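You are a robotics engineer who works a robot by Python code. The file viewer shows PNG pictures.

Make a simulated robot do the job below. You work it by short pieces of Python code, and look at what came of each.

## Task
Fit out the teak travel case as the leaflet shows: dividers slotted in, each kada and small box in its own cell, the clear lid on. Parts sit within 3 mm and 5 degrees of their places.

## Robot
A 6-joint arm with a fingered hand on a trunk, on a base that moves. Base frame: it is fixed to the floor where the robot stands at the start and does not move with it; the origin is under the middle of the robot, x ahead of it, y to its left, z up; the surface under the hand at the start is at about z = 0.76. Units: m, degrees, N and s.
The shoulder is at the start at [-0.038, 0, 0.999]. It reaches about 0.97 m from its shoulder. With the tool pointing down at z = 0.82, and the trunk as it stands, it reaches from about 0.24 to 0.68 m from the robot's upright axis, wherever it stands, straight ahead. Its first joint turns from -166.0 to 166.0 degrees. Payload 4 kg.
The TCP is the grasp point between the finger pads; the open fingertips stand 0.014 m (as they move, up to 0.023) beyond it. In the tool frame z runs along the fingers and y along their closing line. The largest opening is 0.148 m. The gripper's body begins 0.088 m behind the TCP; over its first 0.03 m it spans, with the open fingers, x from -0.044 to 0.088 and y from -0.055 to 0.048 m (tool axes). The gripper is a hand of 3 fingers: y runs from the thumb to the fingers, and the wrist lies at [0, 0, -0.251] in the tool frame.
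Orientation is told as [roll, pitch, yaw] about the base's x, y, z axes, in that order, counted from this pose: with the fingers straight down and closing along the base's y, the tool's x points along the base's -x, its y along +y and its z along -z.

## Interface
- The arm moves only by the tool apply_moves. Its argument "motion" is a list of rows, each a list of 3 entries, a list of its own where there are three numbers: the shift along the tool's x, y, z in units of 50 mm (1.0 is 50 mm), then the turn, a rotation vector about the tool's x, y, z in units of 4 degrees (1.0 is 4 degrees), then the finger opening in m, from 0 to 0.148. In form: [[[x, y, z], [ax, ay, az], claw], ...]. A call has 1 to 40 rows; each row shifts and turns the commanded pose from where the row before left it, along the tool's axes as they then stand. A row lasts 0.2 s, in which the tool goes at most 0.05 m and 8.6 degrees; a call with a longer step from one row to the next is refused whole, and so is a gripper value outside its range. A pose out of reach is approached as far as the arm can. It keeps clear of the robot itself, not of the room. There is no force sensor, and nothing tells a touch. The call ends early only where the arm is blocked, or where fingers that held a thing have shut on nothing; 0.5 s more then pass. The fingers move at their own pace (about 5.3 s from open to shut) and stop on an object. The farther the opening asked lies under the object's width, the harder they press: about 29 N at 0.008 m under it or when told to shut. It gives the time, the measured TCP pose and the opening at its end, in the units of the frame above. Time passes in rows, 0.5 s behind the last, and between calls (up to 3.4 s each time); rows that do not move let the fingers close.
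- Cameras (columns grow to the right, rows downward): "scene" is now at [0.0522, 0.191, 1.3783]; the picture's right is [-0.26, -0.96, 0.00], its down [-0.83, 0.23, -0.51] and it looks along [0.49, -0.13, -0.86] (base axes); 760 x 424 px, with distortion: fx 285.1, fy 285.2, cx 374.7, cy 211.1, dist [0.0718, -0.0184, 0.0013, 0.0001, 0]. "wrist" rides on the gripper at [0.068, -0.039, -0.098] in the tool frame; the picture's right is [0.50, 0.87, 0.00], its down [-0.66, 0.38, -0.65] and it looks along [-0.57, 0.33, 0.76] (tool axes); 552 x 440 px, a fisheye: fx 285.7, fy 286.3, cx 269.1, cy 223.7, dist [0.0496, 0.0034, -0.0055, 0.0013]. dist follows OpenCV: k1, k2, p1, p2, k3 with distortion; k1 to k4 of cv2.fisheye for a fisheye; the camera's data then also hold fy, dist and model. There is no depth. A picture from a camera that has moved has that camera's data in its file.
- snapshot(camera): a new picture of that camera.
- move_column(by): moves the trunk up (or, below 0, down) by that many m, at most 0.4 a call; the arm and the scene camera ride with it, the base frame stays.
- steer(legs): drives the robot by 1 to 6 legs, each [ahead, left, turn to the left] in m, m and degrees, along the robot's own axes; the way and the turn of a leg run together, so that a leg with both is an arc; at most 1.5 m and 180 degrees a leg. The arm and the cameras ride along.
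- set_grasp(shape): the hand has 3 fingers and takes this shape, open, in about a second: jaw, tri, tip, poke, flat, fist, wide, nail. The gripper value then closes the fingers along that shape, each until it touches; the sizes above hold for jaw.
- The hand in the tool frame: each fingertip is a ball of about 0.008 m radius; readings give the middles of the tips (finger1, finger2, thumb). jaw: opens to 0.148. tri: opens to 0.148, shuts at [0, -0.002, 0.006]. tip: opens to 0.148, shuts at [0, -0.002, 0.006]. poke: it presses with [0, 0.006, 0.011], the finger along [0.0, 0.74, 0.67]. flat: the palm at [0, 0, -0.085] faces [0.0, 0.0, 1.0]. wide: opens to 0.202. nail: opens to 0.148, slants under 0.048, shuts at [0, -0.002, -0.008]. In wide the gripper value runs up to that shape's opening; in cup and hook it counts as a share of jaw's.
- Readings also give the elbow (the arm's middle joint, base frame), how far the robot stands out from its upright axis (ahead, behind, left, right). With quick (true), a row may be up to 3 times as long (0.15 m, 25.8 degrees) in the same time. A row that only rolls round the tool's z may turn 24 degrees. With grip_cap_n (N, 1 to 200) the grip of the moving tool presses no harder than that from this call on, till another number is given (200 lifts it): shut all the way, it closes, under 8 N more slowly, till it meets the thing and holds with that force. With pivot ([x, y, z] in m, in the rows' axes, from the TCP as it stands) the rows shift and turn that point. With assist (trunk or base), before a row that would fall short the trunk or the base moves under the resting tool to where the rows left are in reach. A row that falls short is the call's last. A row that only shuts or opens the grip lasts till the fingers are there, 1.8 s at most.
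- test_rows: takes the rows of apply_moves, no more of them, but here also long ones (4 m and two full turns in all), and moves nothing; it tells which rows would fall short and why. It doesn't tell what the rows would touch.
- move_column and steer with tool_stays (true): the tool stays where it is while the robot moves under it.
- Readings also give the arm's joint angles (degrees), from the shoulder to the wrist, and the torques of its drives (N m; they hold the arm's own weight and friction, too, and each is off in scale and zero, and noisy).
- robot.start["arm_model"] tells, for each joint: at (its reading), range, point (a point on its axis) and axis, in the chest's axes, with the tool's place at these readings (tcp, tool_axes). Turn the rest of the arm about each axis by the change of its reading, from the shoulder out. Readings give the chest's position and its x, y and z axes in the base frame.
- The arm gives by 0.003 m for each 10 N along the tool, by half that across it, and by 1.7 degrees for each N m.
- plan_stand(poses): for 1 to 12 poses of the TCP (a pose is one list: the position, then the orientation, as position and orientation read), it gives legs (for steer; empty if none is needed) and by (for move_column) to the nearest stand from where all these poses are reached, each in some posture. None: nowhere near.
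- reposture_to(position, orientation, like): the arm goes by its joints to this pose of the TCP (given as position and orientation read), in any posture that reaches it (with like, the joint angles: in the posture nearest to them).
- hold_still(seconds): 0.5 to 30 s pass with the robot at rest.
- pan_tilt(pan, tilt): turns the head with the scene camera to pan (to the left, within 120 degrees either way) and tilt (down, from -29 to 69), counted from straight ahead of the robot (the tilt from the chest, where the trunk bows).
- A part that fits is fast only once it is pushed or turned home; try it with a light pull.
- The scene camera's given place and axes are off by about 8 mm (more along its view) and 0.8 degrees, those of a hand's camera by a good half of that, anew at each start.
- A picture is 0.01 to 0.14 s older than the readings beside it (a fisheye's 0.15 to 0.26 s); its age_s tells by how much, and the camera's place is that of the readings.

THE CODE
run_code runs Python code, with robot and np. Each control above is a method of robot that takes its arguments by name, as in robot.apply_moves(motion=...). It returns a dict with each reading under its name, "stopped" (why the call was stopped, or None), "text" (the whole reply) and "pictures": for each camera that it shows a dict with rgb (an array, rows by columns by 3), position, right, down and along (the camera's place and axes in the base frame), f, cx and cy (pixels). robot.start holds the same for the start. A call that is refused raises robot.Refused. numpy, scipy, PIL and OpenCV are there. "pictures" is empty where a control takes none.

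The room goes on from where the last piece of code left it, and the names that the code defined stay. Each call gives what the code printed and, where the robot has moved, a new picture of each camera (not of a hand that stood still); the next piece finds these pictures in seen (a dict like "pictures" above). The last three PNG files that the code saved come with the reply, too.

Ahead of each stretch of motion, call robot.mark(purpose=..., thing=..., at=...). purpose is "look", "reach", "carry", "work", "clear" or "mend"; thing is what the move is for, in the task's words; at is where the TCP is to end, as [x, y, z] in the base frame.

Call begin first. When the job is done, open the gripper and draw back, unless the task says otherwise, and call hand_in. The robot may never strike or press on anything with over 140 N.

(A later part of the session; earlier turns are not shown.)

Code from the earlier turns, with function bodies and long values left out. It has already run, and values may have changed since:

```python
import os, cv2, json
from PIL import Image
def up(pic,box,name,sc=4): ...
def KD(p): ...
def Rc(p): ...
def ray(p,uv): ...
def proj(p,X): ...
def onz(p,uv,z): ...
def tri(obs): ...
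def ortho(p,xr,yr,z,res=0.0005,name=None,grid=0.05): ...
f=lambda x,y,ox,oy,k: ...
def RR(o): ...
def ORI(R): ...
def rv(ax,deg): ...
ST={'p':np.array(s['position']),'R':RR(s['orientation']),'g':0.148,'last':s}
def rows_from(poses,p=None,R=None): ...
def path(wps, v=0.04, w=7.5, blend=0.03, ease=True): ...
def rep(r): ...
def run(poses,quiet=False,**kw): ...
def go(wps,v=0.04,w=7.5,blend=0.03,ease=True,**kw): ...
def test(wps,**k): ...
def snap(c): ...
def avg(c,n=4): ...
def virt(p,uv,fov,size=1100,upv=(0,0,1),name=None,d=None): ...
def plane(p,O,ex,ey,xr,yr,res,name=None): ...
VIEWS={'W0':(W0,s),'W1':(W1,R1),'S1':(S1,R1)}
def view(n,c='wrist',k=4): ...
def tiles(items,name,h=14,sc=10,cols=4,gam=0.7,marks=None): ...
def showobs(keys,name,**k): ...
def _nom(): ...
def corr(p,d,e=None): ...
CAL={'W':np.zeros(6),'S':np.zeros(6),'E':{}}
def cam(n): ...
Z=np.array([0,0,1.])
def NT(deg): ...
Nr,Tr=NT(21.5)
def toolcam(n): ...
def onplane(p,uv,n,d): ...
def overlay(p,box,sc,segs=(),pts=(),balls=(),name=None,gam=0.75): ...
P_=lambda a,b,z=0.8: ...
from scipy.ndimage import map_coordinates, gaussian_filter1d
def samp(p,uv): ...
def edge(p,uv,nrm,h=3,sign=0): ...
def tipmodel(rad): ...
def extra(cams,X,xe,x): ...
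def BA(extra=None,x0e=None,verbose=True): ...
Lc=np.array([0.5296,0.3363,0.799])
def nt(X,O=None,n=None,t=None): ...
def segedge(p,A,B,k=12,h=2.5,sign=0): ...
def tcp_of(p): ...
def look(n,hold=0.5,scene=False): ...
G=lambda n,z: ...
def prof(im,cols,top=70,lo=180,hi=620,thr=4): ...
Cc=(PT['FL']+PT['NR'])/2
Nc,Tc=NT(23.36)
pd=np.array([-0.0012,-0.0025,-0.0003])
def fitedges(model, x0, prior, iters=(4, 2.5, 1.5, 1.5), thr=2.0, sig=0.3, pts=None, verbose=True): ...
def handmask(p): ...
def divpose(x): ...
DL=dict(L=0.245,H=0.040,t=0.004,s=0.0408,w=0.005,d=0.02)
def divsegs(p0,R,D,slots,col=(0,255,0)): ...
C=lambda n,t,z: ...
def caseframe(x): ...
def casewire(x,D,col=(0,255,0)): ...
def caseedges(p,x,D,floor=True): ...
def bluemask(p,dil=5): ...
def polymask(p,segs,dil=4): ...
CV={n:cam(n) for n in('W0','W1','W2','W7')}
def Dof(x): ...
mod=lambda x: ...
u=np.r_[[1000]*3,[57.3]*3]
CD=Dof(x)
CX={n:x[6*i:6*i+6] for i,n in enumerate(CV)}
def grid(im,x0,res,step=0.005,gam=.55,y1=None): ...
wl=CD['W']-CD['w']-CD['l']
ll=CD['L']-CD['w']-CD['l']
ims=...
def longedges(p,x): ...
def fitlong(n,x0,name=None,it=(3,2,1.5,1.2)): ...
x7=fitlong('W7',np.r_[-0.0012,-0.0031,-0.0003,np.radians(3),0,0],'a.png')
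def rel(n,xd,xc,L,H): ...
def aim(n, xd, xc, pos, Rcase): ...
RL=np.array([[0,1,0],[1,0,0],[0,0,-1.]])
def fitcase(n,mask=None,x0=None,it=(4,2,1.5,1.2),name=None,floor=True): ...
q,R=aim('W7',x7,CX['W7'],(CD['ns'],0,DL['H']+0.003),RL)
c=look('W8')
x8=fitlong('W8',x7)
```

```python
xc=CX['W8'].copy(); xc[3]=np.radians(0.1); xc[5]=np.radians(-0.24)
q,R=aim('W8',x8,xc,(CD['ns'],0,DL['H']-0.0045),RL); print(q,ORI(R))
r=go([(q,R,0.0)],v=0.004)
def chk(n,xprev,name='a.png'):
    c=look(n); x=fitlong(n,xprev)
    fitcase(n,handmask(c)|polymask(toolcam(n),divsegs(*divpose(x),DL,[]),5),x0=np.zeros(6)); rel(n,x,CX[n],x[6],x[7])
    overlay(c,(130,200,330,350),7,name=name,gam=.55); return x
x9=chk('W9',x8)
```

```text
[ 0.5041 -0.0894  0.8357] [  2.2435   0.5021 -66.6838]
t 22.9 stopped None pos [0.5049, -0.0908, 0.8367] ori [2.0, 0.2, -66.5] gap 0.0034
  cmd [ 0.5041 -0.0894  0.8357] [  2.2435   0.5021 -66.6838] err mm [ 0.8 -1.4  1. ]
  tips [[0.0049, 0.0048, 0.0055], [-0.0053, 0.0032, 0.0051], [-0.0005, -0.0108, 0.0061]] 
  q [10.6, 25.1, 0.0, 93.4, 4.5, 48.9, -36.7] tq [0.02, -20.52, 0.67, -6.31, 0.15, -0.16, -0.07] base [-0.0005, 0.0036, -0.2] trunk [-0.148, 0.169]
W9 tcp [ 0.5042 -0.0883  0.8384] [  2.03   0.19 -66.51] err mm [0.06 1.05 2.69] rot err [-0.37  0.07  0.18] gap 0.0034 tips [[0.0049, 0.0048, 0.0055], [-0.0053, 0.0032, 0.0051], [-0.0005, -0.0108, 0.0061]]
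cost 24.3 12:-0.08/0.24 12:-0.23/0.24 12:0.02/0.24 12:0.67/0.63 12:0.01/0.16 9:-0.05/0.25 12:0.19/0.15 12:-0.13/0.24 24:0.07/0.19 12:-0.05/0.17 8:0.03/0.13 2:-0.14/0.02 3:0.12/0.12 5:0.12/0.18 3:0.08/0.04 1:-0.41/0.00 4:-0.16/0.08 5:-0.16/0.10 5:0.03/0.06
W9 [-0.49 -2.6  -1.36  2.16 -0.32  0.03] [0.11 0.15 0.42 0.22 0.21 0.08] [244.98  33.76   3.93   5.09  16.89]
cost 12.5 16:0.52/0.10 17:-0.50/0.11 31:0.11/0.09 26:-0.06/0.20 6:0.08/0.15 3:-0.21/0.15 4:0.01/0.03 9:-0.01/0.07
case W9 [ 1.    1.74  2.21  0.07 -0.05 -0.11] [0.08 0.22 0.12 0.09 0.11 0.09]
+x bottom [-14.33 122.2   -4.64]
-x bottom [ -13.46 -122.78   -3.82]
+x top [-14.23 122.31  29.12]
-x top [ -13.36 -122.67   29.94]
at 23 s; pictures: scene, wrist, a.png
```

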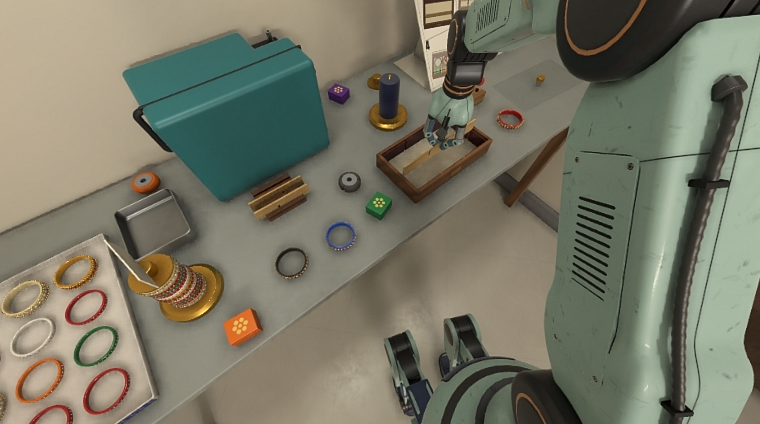

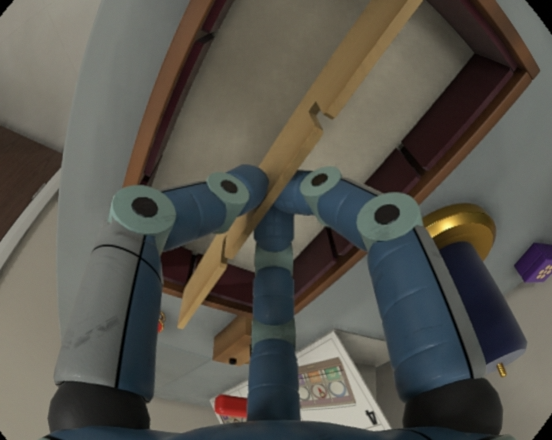

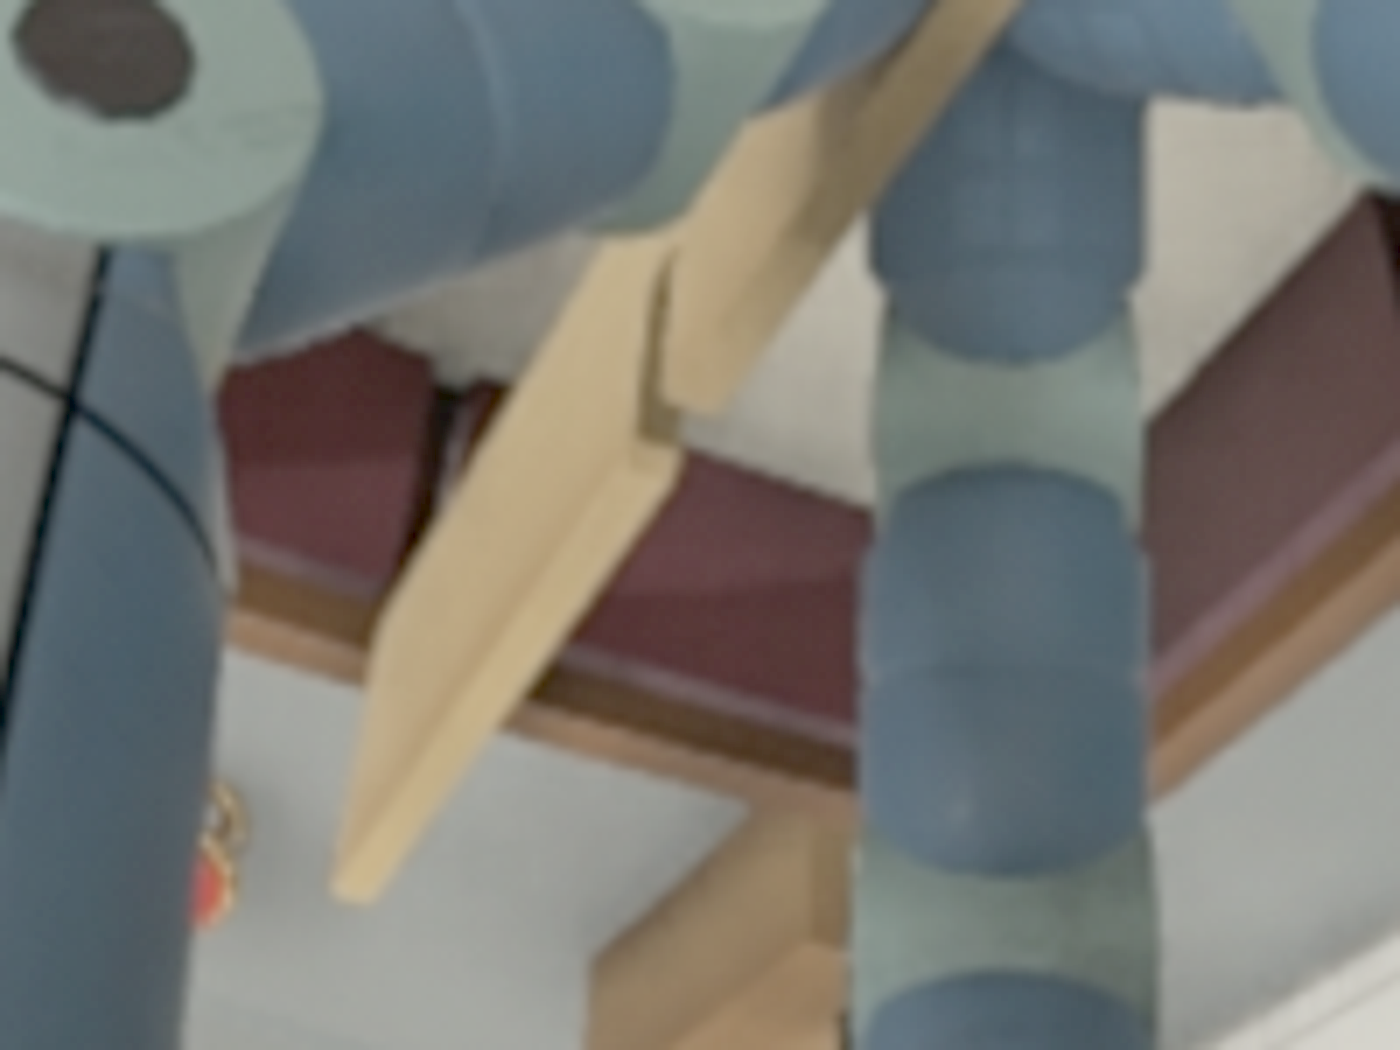

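```python
robot.mark(purpose='work',thing='long divider',at=(ST['p']-Z*0.036).tolist())
r=go([(ST['p']-Z*0.010+Tc*0.0002+Nc*0.0001,ST['R'],0.0)],v=0.003)
x10=chk('W10',x9)
```

```text
t 24.6 stopped None pos [0.5044, -0.0908, 0.8266] ori [2.1, 0.2, -66.5] gap 0.0036
  cmd [ 0.5041 -0.0892  0.8257] [  2.2435   0.5021 -66.6838] err mm [ 0.3 -1.6  0.9]
  tips [[0.0049, 0.0048, 0.0055], [-0.005, 0.0043, 0.0051], [-0.0005, -0.0108, 0.0061]] 
  q [10.6, 25.9, 0.0, 93.8, 4.6, 47.6, -36.8] tq [0.16, -19.44, 0.85, -5.69, 0.17, 0.08, -0.12] base [-0.0005, 0.0036, -0.2] trunk [-0.148, 0.169]
W10 tcp [ 0.5046 -0.0896  0.8265] [  2.02   0.2  -66.5 ] err mm [ 0.44 -0.47  0.78] rot err [-0.37  0.08  0.18] gap 0.0036 tips [[0.0049, 0.0048, 0.0055], [-0.005, 0.0043, 0.0051], [-0.0005, -0.0108, 0.0061]]
cost 29.5 12:-0.18/0.42 12:-0.04/0.17 12:-0.01/0.19 11:-0.30/0.66 12:-0.04/0.20 7:-0.04/0.29 12:0.36/0.11 12:-0.06/0.09 23:0.03/0.14 12:-0.02/0.20 8:-0.13/0.19 2:-0.19/0.09 3:0.07/0.06 5:0.20/0.21 3:0.07/0.01 2:-0.01/0.72 4:-0.27/0.09 5:-0.19/0.27 5:0.06/0.12
W10 [-0.93 -2.69 -1.15  0.45  1.98  0.35] [0.13 0.17 0.47 0.21 0.22 0.08] [245.    33.8    4.01   5.16  16.89]
cost 18.5 15:0.59/0.11 15:-0.54/0.09 31:0.12/0.10 28:-0.13/0.27 9:0.08/0.31 10:-0.20/0.38 - 9:0.04/0.07
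case W10 [ 0.97  0.18  0.39  0.04 -0.08 -0.08] [0.09 0.21 0.12 0.08 0.12 0.1 ]
+x bottom [-12.97 123.25  -9.95]
-x bottom [ -13.29 -121.58  -19.1 ]
+x top [-13.85 121.99  23.81]
-x top [ -14.17 -122.84   14.67]
at 25 s; pictures: scene, wrist, a.png
```

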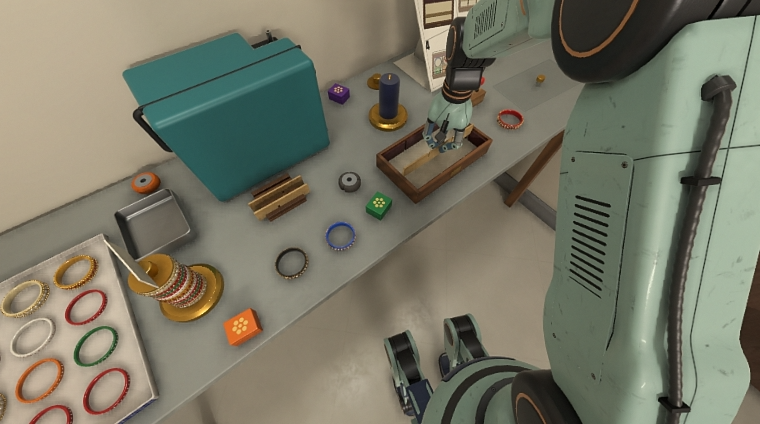

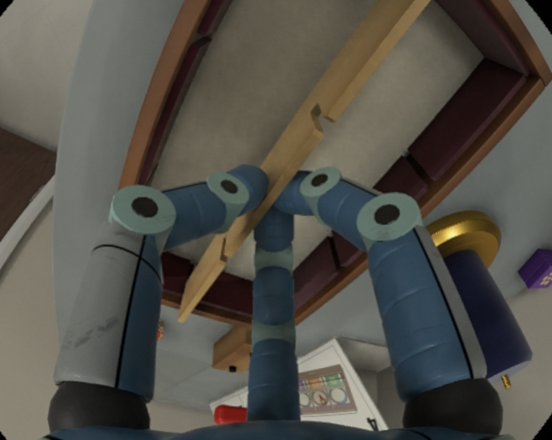

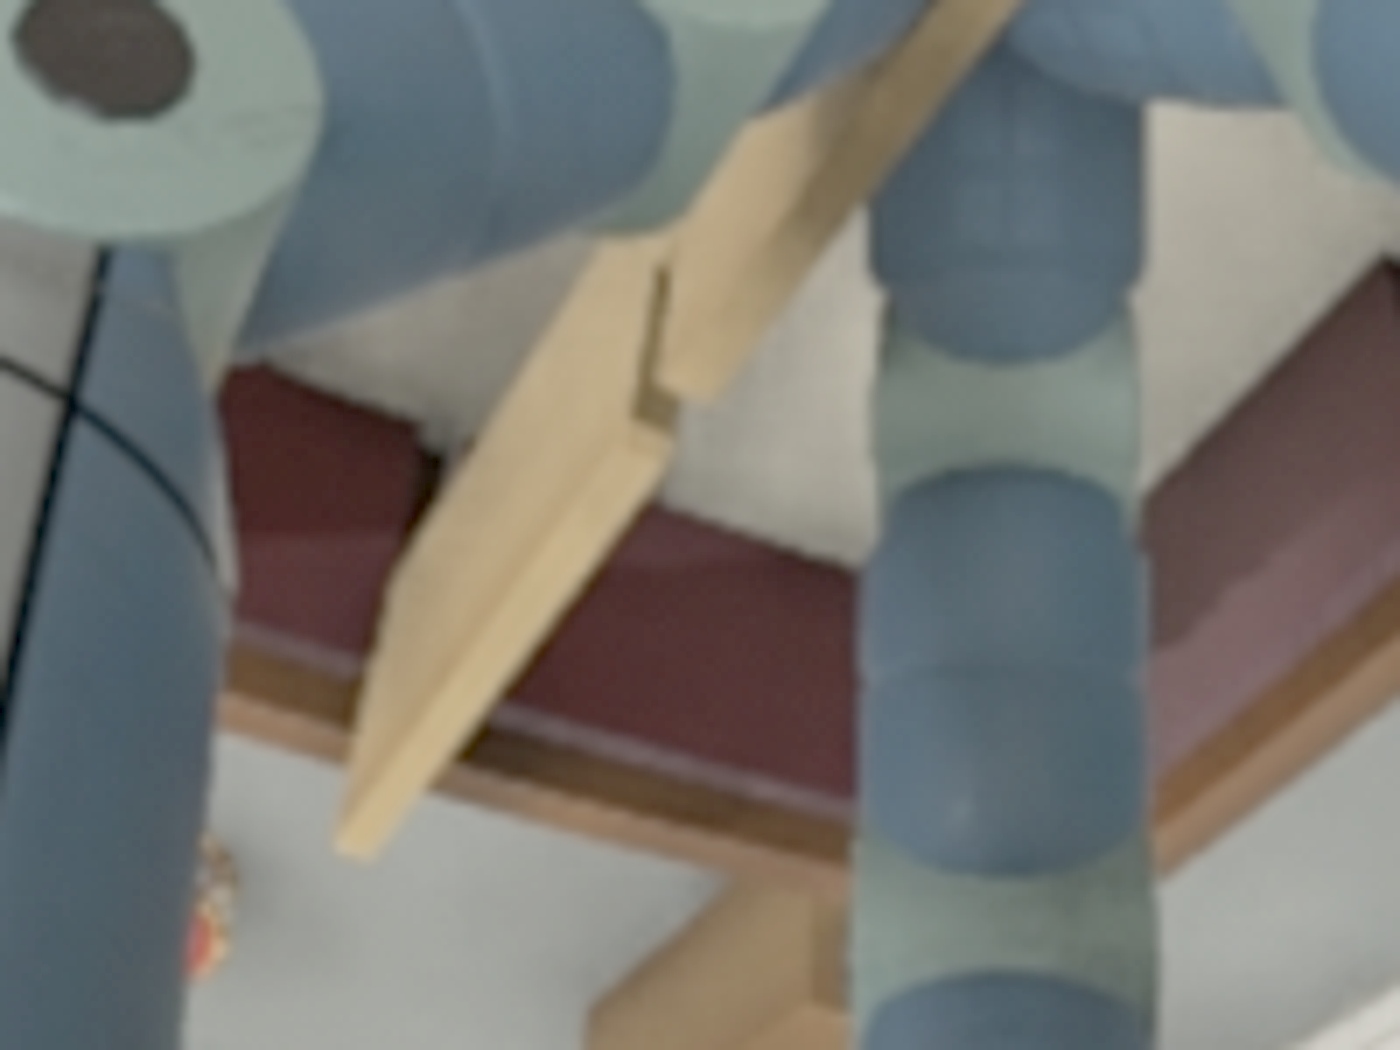

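```python
q=ST['p']+Nc*0.0010-Tc*0.0002-Z*0.004; R=rv(Nc,-2.1)@rv(Z,-0.15)@ST['R']; print(ORI(R))
r=go([(q,R,0.0)],v=0.002,w=0.8)
x11=chk('W11',x10)
```

```text
[  2.2506  -1.5979 -66.8338]
t 26.2 stopped None pos [0.5053, -0.09, 0.8227] ori [2.2, -1.4, -66.5] gap 0.0036
  cmd [ 0.5051 -0.0889  0.8217] [  2.2506  -1.5979 -66.8338] err mm [ 0.2 -1.1  1. ]
  tips [[0.0049, 0.0048, 0.0055], [-0.0049, 0.0043, 0.0053], [-0.0005, -0.0108, 0.0061]] 
  q [9.9, 25.8, 0.0, 94.8, 2.7, 45.6, -35.0] tq [-0.01, -20.21, 1.27, -6.08, -0.01, -0.18, -0.1] base [-0.0005, 0.0036, -0.2] trunk [-0.148, 0.169]
W11 tcp [ 0.5046 -0.0892  0.8225] [  2.25  -1.47 -66.5 ] err mm [-0.51 -0.27  0.75] rot err [0.12 0.05 0.33] gap 0.0036 tips [[0.0049, 0.0048, 0.0055], [-0.0049, 0.0043, 0.0053], [-0.0005, -0.0108, 0.0061]]
cost 32.0 12:-0.22/0.15 12:0.07/0.15 12:0.32/0.40 11:-0.34/0.41 12:-0.02/0.16 9:0.20/0.62 12:0.36/0.12 12:-0.04/0.11 24:0.04/0.20 11:-0.07/0.13 8:-0.11/0.30 2:-0.19/0.10 3:0.23/0.01 5:0.22/0.15 3:0.10/0.06 1:-0.71/0.00 4:-0.31/0.14 5:-0.15/0.07 5:-0.04/0.14
W11 [-0.54 -2.68 -1.23  1.33  0.04  0.35] [0.11 0.16 0.43 0.22 0.22 0.08] [244.96  33.73   4.01   5.06  16.59]
cost 18.3 14:0.60/0.16 15:-0.59/0.11 29:0.15/0.11 27:-0.12/0.28 9:0.19/0.19 8:-0.18/0.16 - 9:0.02/0.06
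case W11 [ 0.06  0.94  0.36  0.06 -0.12 -0.08] [0.1  0.22 0.12 0.08 0.13 0.1 ]
+x bottom [-12.14 121.18 -21.55]
-x bottom [ -12.67 -123.69  -15.22]
+x top [-12.61 122.06  12.17]
-x top [ -13.14 -122.82   18.5 ]
at 27 s; pictures: scene, wrist, a.png
```

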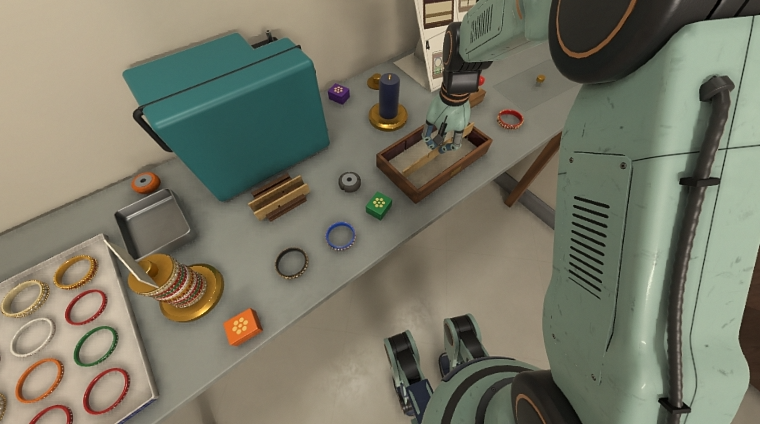

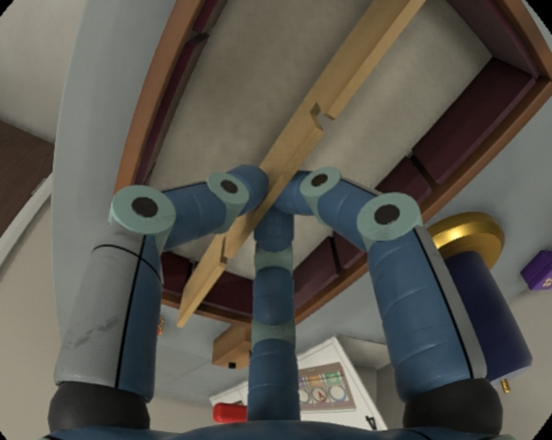

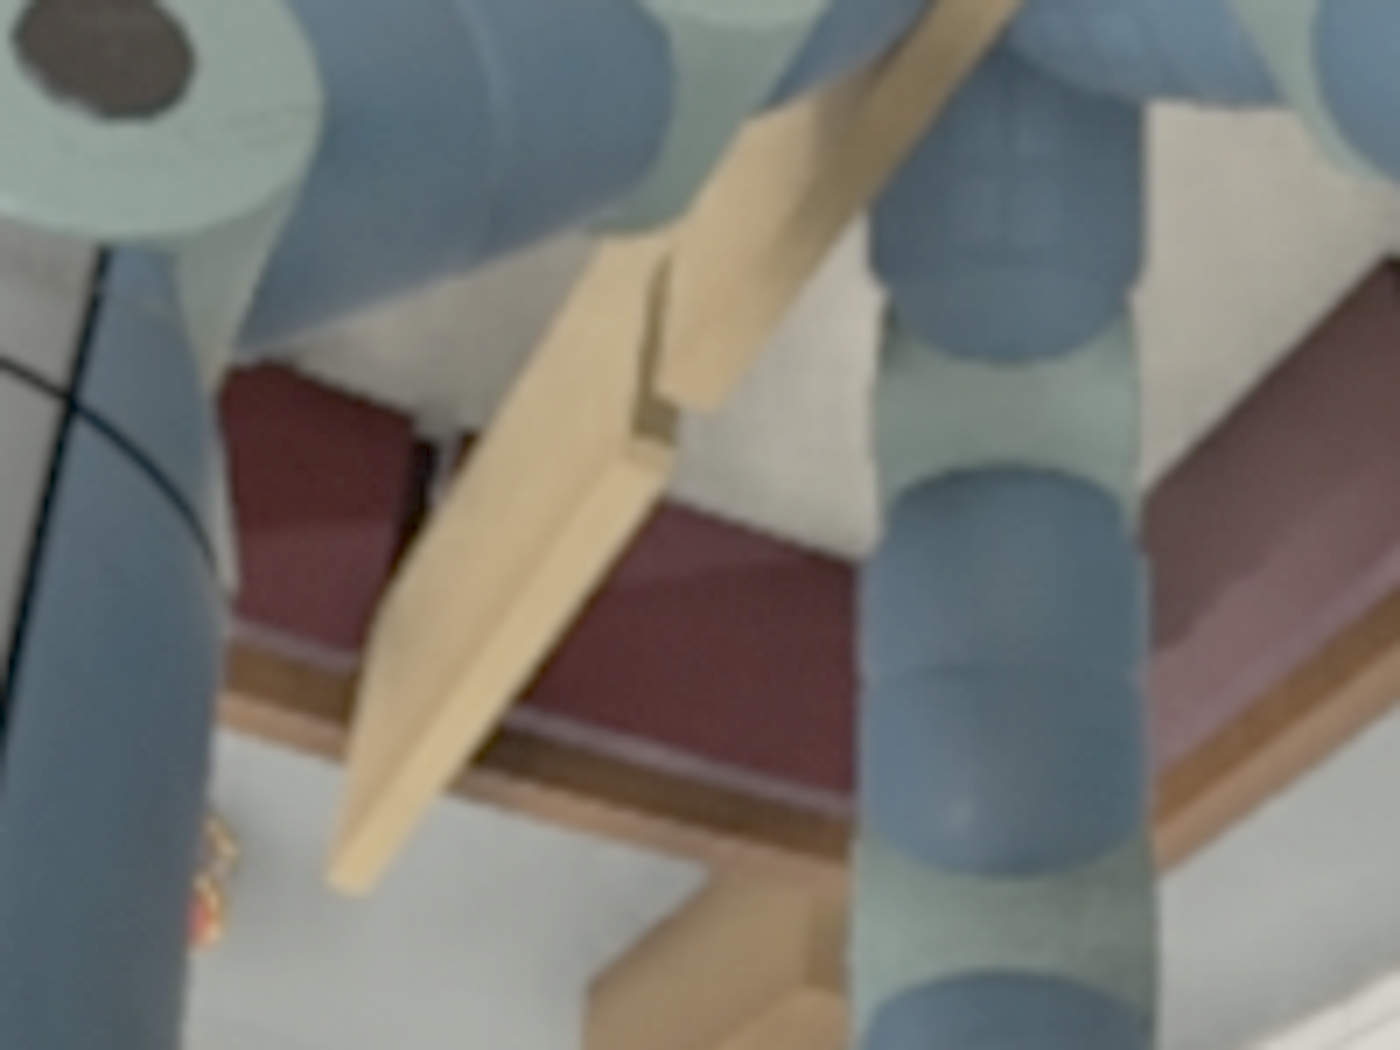

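```python
q=ST['p']-Nc*0.0003+Tc*0.0004; R=rv(Nc,1.7)@ST['R']
r=go([(q-Z*0.007,R,0.0),(q-Z*0.0225,R,0.0)],v=0.004,w=1.0,blend=0.002)
x0=x11.copy(); x12=chk('W12',x0)
```

```text
t 28.7 stopped None pos [0.5047, -0.0895, 0.7983] ori [2.2, 0.2, -66.5] gap 0.0036
  cmd [ 0.5047 -0.0887  0.7992] [  2.2448   0.1021 -66.8337] err mm [ 0.  -0.8 -0.9]
  tips [[0.0049, 0.0048, 0.0055], [-0.0049, 0.0043, 0.0053], [-0.0005, -0.0108, 0.0061]] 
  q [10.4, 28.4, 0.0, 94.6, 4.9, 44.2, -37.1] tq [0.54, -19.77, 1.21, -6.45, 0.05, 0.03, -0.11] base [-0.0005, 0.0036, -0.2] trunk [-0.148, 0.169]
W12 tcp [ 0.5042 -0.0898  0.7986] [  2.15   0.16 -66.42] err mm [-0.44 -1.11 -0.68] rot err [0.01 0.11 0.41] gap 0.0036 tips [[0.0049, 0.0048, 0.0055], [-0.0049, 0.0043, 0.0053], [-0.0005, -0.0108, 0.0061]]
cost 18.4 12:-0.07/0.07 12:0.16/0.08 12:0.08/0.12 12:-0.09/0.12 12:-0.12/0.15 9:-0.08/0.21 12:0.35/0.15 12:-0.15/0.17 23:0.04/0.14 12:0.07/0.23 8:-0.05/0.29 2:-0.03/0.00 3:-0.22/0.05 5:0.28/0.16 3:0.06/0.21 1:0.44/0.00 4:-0.33/0.12 5:-0.05/0.10 5:0.02/0.09
W12 [-0.35 -2.76 -1.57  1.43 -0.06  0.25] [0.12 0.15 0.42 0.26 0.2  0.08] [245.14  33.44   4.     5.01  17.79]
cost 23.5 13:0.58/0.12 10:-0.82/0.32 25:0.21/0.15 28:-0.23/0.23 12:0.20/0.19 9:-0.36/0.40 - 10:0.01/0.04
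case W12 [-0.01  0.15 -0.59 -0.01 -0.01 -0.02] [0.1  0.2  0.1  0.07 0.1  0.1 ]
+x bottom [-13.05 122.79 -40.55]
-x bottom [ -13.11 -122.35  -41.03]
+x top [-13.47 122.72  -7.11]
-x top [ -13.53 -122.41   -7.59]
at 29 s; pictures: scene, wrist, a.png
```

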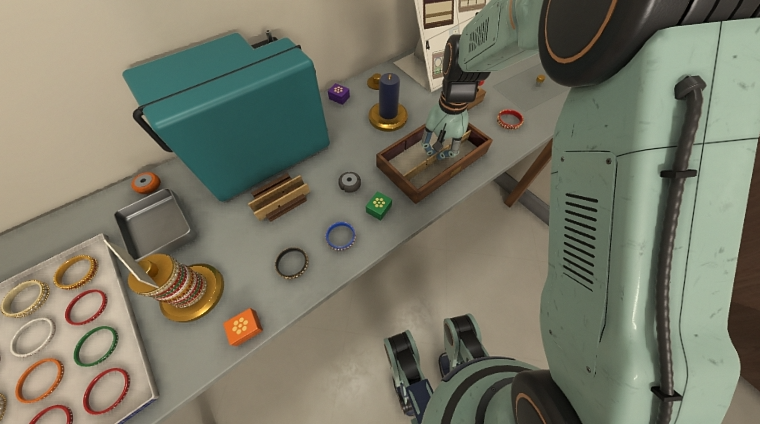

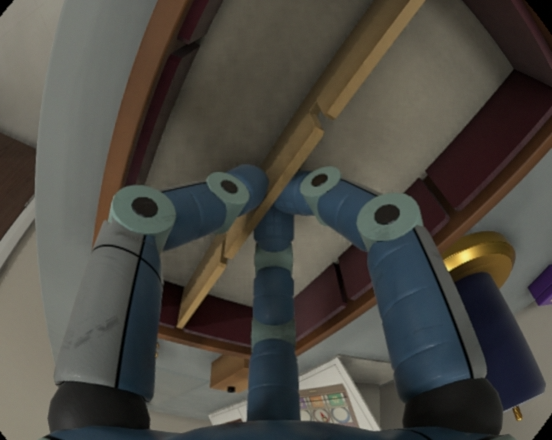

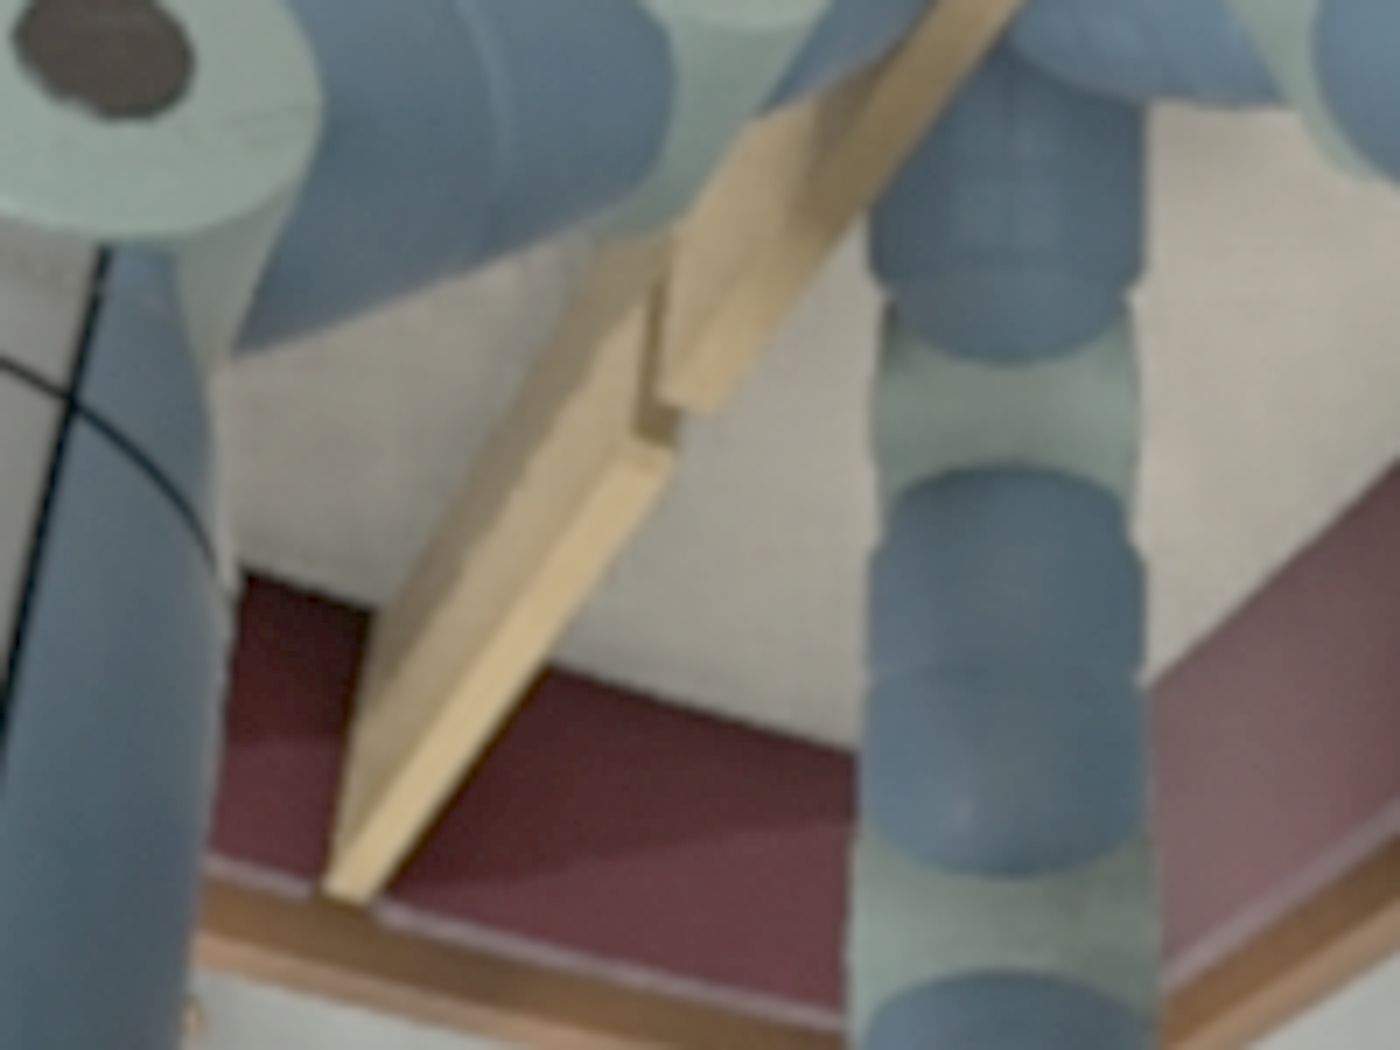

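```python
CD['ns']=-0.0132
robot.mark(purpose='clear',thing='long divider',at=(ST['p']+Z*0.03).tolist())
p0,R_=ST['p'].copy(),ST['R'].copy()
ST['g']=0.028
r=run([(p0,R_,0.028)]+path([(p0+Z*0.03,R_,0.028)],v=0.02))
Rs=RR([2,0,-68.7]); G2=lambda n,t,z: np.r_[(Lc+Nr*n+Tr*t)[:2],z]
g=G2(-0.0626+0.003,-0.020,0.7987)
robot.mark(purpose='reach',thing='short divider',at=g.tolist())
r=go([(p0+Z*0.065+Tc*0.03,Rs,0.028),(g+Z*0.06,Rs,0.028),(g+Z*0.024,Rs,0.028)],v=0.04,blend=0.04)
c=look('W13'); q,R=tcp_of(VIEWS['W13'][0]); print(nt(q),nt(ST['last']['position']),nt(ST['p']))
im=plane(c,Lc+Z*0.0015,-Tr,Nr,(-0.14,0.14),(-0.09,0.07),0.00025,'b.png'); prof(im,((380,440),(460,520)))
```

```text
t 31.1 stopped None pos [0.5044, -0.0891, 0.8308] ori [2.3, 0.1, -66.5] gap 0.0283
  cmd [ 0.5047 -0.0887  0.8292] [  2.2448   0.1021 -66.8337] err mm [-0.3 -0.4  1.6]
  tips [[0.0188, 0.0123, 0.0061], [-0.019, 0.0114, 0.007], [0.0003, -0.0221, 0.0051]] 
  q [10.5, 25.6, 0.0, 93.8, 4.6, 47.8, -36.8] tq [0.17, -19.88, 0.93, -5.8, 0.11, 0.02, -0.07] base [-0.0005, 0.0036, -0.2] trunk [-0.148, 0.169]
t 34.1 stopped None pos [0.4802, 0.2947, 0.8234] ori [2.0, -0.3, -68.4] gap 0.0283
  cmd [0.4815 0.2958 0.8227] [  2.    0.  -68.7] err mm [-1.3 -1.1  0.7]
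  tips [[0.0188, 0.0123, 0.0061], [-0.019, 0.0114, 0.007], [0.0003, -0.0221, 0.0051]] 
  q [-31.1, 33.7, 0.0, 82.4, -8.2, 52.6, 13.8] tq [-2.3, -22.2, 0.87, -6.61, 0.16, -0.15, -0.19] base [-0.0005, 0.0036, -0.2] trunk [-0.148, 0.169]
W13 tcp [0.4805 0.2953 0.8224] [  1.97  -0.27 -68.42] err mm [-0.95 -0.52 -0.27] rot err [-0.26 -0.07  0.28] gap 0.0283 tips [[0.0188, 0.0123, 0.0061], [-0.019, 0.0114, 0.007], [0.0003, -0.0221, 0.0051]]
[[-0.0607 -0.0201  0.8224]] [[-0.0612 -0.0207  0.8237]] [[-0.0596 -0.02    0.8227]]
cols 380 440 [(9.5, -6), (7.0, 4), (5.5, -5), (2.5, 11), (-5.5, -9), (-13.5, 5), (-15.0, -26), (-20.0, 25), (-29.75, 36), (-33.75, -29), (-39.75, -12), (-46.0, 15), (-60.25, 48), (-64.25, -22), (-69.75, -15), (-71.75, 12), (-80.5, -8), (-83.0, 12), (-84.75, 4)]
cols 460 520 [(16.25, 8), (12.75, -4), (9.0, -5), (6.0, -6), (2.5, 4), (-5.5, -4), (-15.0, -15), (-20.0, 18), (-25.75, -4), (-29.75, 15), (-34.0, -14), (-39.75, -11), (-46.0, 9), (-60.25, 44), (-64.5, -18), (-69.0, -20), (-71.75, 9), (-83.0, 8)]
at 35 s; pictures: scene, wrist, b.png
```

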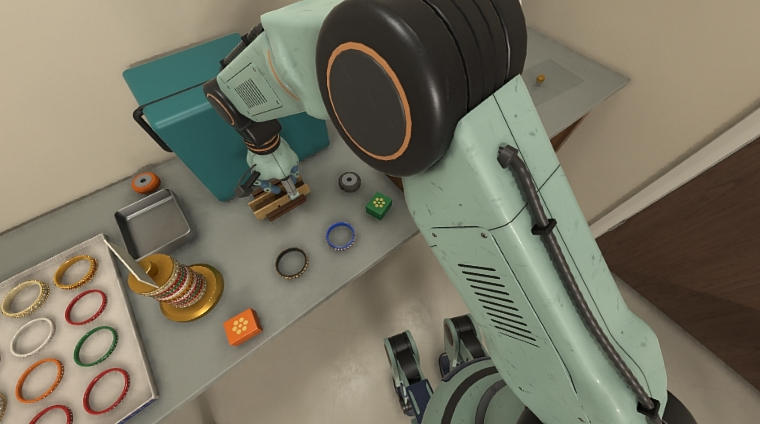

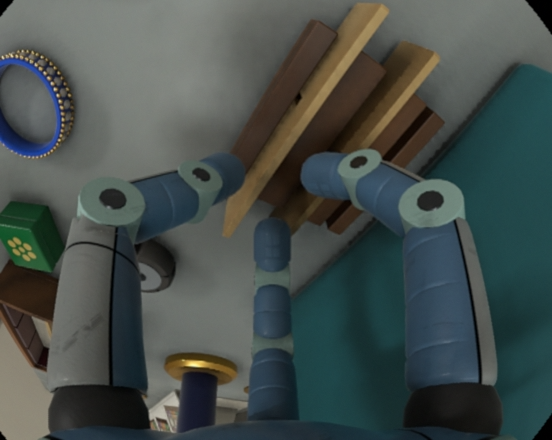

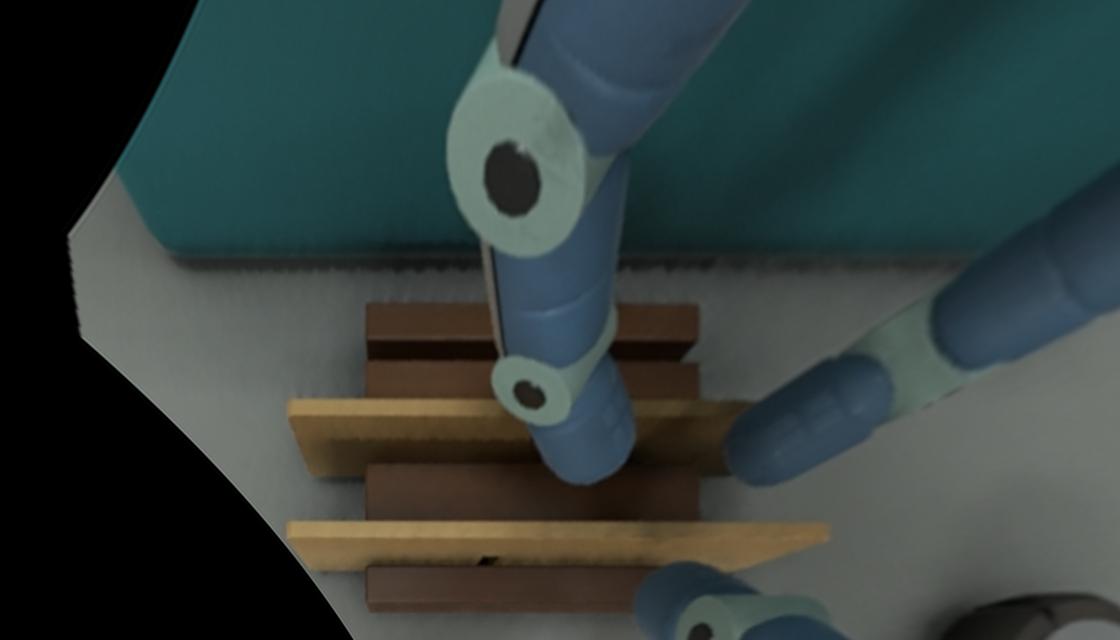

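```python
g=G2(-0.0587,-0.020,0.7985)
r=run(path([(g,Rs,0.028)],v=0.012)+[(g,Rs,0.0)]*2,grip_cap_n=16)
assert 0.001<r['finger_gap']<0.008
Ra=RR([2,0,23.1]); h=C(0.020,-0.0378,0.848)
robot.mark(purpose='carry',thing='short divider',at=C(0.020,-0.0378,0.798).tolist())
r=go([(g+Z*0.022,Rs,0.0)],v=0.012,quiet=True) if False else None
ps=path([(g+Z*0.018,Rs,0.0)],v=0.009,ease=False); sv=dict(ST); ST['p']=g+Z*0.018
ps+=path([(g+Z*0.075-Nr*0.004,Rs,0.0),(h+Z*0.03+Tc*0.015,Ra,0.0),(h,Ra,0.0)],v=0.036,blend=0.035); ST.update(sv)
r=run(ps)
c=look('W14',scene=True)
overlay(c,(60,0,480,360),3,name='a.png'); up(cam('S14'),(350,60,530,220),'b.png',6)
```

```text
t 37.4 stopped None pos [0.4809, 0.2948, 0.7983] ori [2.0, -0.3, -68.4] gap 0.0017
  cmd [0.4823 0.2962 0.7985] [  2.    0.  -68.7] err mm [-1.4 -1.4 -0.2]
  tips [[0.0068, 0.0047, 0.0046], [-0.0063, 0.0047, 0.0045], [-0.0005, -0.0098, 0.0054]] 
  q [-30.8, 35.7, 0.0, 82.8, -8.3, 50.1, 13.8] tq [-2.58, -22.78, 0.99, -7.36, 0.06, -0.32, -0.1] base [-0.0005, 0.0036, -0.2] trunk [-0.148, 0.169]
t 41.6 stopped None pos [0.5469, -0.114, 0.8478] ori [1.9, -0.1, 23.0] gap 0.0018
  cmd [ 0.5477 -0.1129  0.848 ] [ 2.   0.  23.1] err mm [-0.8 -1.1 -0.2]
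  tips [[0.0045, 0.0055, 0.0042], [-0.0045, 0.0054, 0.0049], [-0.0005, -0.0098, 0.0054]] 
  q [12.4, 32.3, 0.0, 77.7, 4.7, 60.0, -127.5] tq [0.56, -21.8, 1.08, -7.31, 0.01, -0.14, -0.05] base [-0.0005, 0.0036, -0.2] trunk [-0.148, 0.169]
W14 tcp [ 0.547  -0.1135  0.8486] [ 1.76 -0.23 22.87] err mm [-0.71 -0.52  0.62] rot err [-0.14 -0.3  -0.23] gap 0.0022 tips [[0.0045, 0.0055, 0.0042], [-0.0045, 0.0054, 0.0049], [-0.0005, -0.0098, 0.0054]]
at 42 s; pictures: scene, wrist, a.png, b.png
```

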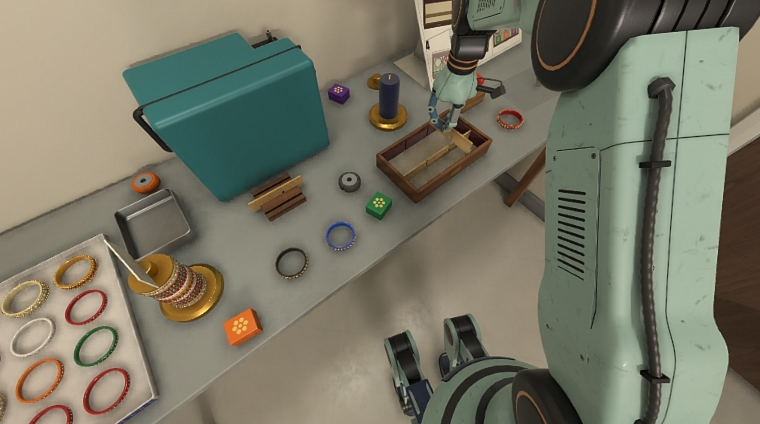

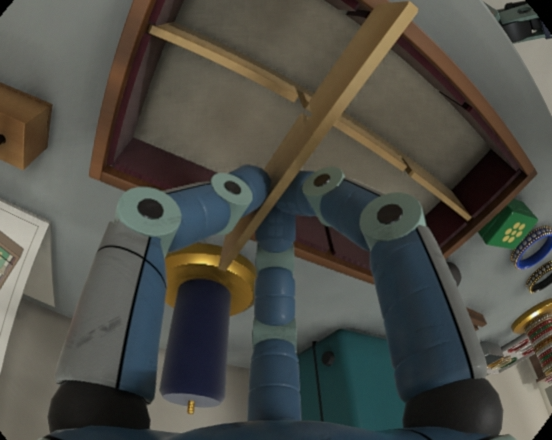

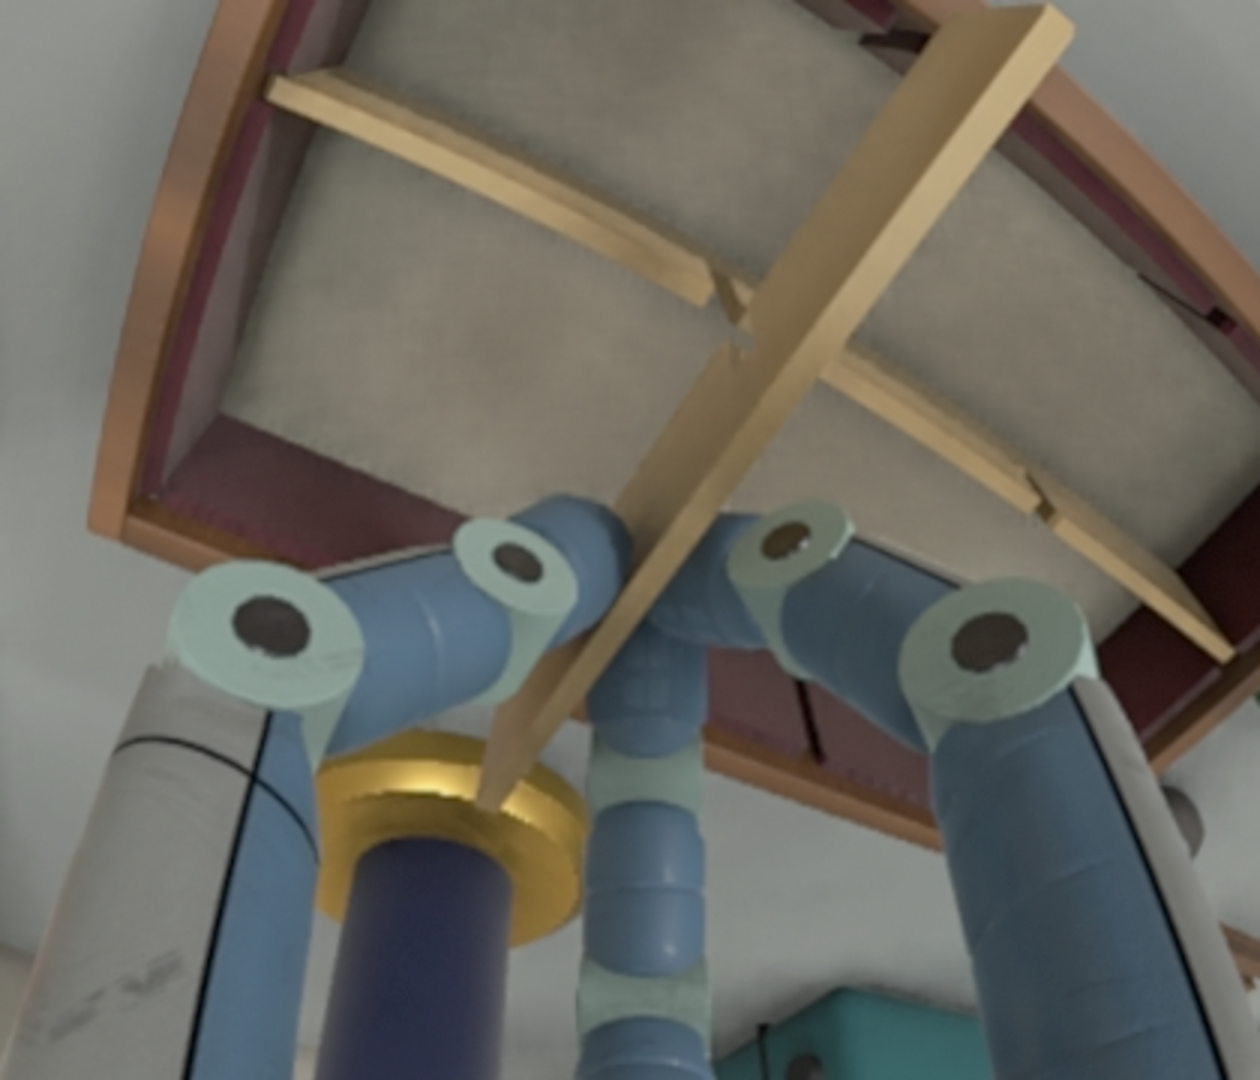

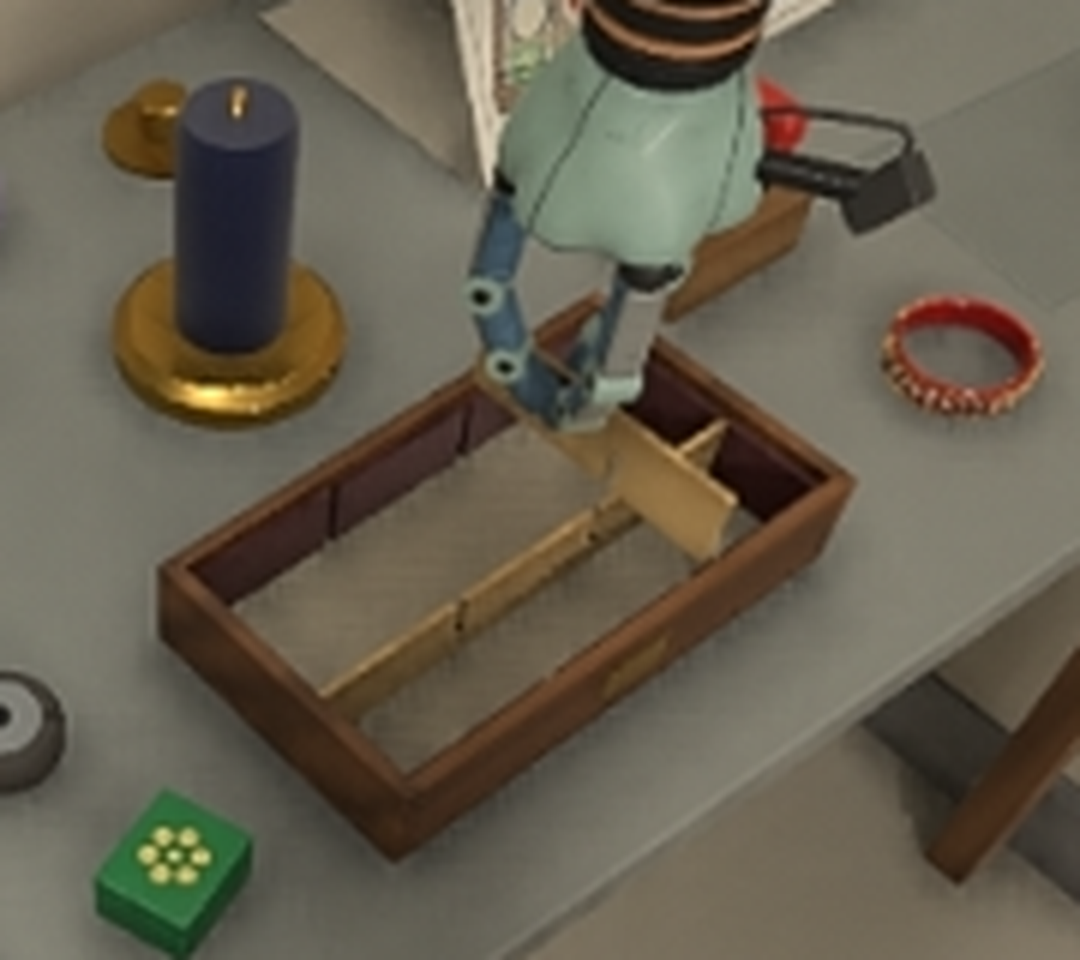

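```python
DS=dict(L=0.137,H=0.0338,t=0.004,w=0.005,d=0.017)
def shortedges(p,x,sl):
    p0,R=divpose(x); F=lambda a,b,c:p0+R@np.array([a,b,c]); L,H,t=DS['L']/2,x[6],x[7]/2; E=[]; o=round(sl*0.02,3)
    hi=L-.004
    for a,b in((.018-o,(.018-o+hi)/2),((.018-o+hi)/2,hi),(-hi,-.022-o)):
        E+=[(F(a,t,0),F(b,t,0),12),(F(a,-t,0),F(b,-t,0),12)]
    if sl>0: E+=[(F(-.003-o,-t,H),F(.007,-t,H),12),(F(.025,-t,H),F(hi,-t,H),12)]
    else: E+=[(F(-.003-o,-t,H),F(hi,-t,H),16),(F(-hi,-t,H),F(-.068-o,-t,H),8)]
    E+=[(F(-L,-t,.003),F(-L,-t,.02 if sl>0 else .03),8),(F(-L,-t*.3,0),F(-L,t*.3,0),2),(F(L,-t,.003),F(L,-t,H-.004),8),(F(L,-t*.4,0),F(L,t*.4,0),3)]
    return [(p,a,b,k,0) for a,b,k in E]
def fitshort(n,x0,sl,name=None,it=(3,2,1.5,1.2)):
    p=toolcam(n); x0=np.array(x0); pr=np.r_[x0[:6],DS['H'],DS['t']]; sg=np.r_[.003,.003,.003,.05,.03,.03,.0002,.0001]
    x,sd=fitedges(lambda x:shortedges(p,x,sl),pr,lambda x:(x-pr)/sg,iters=it,thr=1.5)
    print(n,(x[:6]*u).round(2),(sd[:6]*u).round(2),(x[6:]*1000).round(2))
    if name: overlay(p,(165,0,435,340),4,[e[1:3] for e in shortedges(p,x,sl)],name=name)
    return x
FIX=[]
def caseedges(p,x,D,floor=True):
    O,B=caseframe(x); F=lambda a:O+B@np.array(a); B0=np.c_[Nc,Tc,Z]; cc=B0.T@(p['position']-Cc); out=[]
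    for ax,half,oth,h0 in((0,D['W'],D['L'],.077),(1,D['L'],D['W'],.131)):
        for s_ in(-1,1):
            def seg(off,z,m):
                for lo,hi in((-1,0),(0,1)):
                    a=[0,0,z]; b=[0,0,z]; a[ax]=b[ax]=s_*(half-off); a[1-ax]=lo*(oth-m); b[1-ax]=hi*(oth-m); out.append((p,F(a),F(b),24 if ax==0 else 14,0))
            d=cc[ax]*s_
            if d<h0-0.001: seg(0,0,0.003)
            elif d>h0+0.03: seg(0,-D['ht'],0.003)
            if d>h0-0.011: seg(D['w'],0,0.014)
            if floor and d<h0-0.05: seg(D['w']+D['l'],-D['hf'],0.016)
    return out
def longmask(p,x): 
    O,B=caseframe(x); return polymask(p,[(O+B@np.array([CD['ns']+e,-.123,z]),O+B@np.array([CD['ns']+e,.123,z])) for e in(-.002,.002) for z in(-.006,-.04)],3)
x14=fitshort('W14',np.r_[0.0205,-0.0023,-0.003,np.radians(2),0,0],1,'a.png',it=(5,3,2,1.5,1.2))
def smask(n,x): return handmask(VIEWS[n][0])|polymask(toolcam(n),divsegs(*divpose(x),DS,[]),5)|longmask(cam(n),np.zeros(6))
fitcase('W14',smask('W14',x14),x0=np.zeros(6),it=(5,3,2,1.5,1.2),name='b.png'); rel('W14',x14,CX['W14'],DS['L'],DS['H'])
```

```text
cost 17.2 12:-0.08/0.22 12:0.09/0.16 12:0.10/0.06 12:-0.10/0.06 12:-0.13/0.34 11:0.70/0.61 12:0.08/0.16 12:-0.00/0.23 8:-0.25/0.18 2:-0.19/0.18 2:-0.04/0.17 3:0.00/0.07
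W14 [21.32 -2.13 -1.95 -2.02 -0.13  0.03] [0.24 0.12 0.3  0.16 0.37 0.12] [33.76  4.  ]
cost 7.3 4:0.11/0.10 24:-0.04/0.11 2:0.23/0.08 13:-0.04/0.10 10:-0.09/0.07 - 5:0.02/0.04 14:0.18/0.16 3:-0.29/0.13 13:-0.15/0.25 6:-0.17/0.06 1:-0.07/0.00 9:0.18/0.05 1:0.27/0.00
case W14 [ 0.93  1.35  0.55 -0.06  0.   -0.04] [0.08 0.12 0.1  0.08 0.08 0.06]
+x bottom [-71.37 -38.57   7.72]
-x bottom [ 65.63 -39.72   8.58]
+x top [-71.6  -40.83  41.44]
-x top [ 65.4  -41.97  42.3 ]
at 42 s; pictures: a.png, b.png
```

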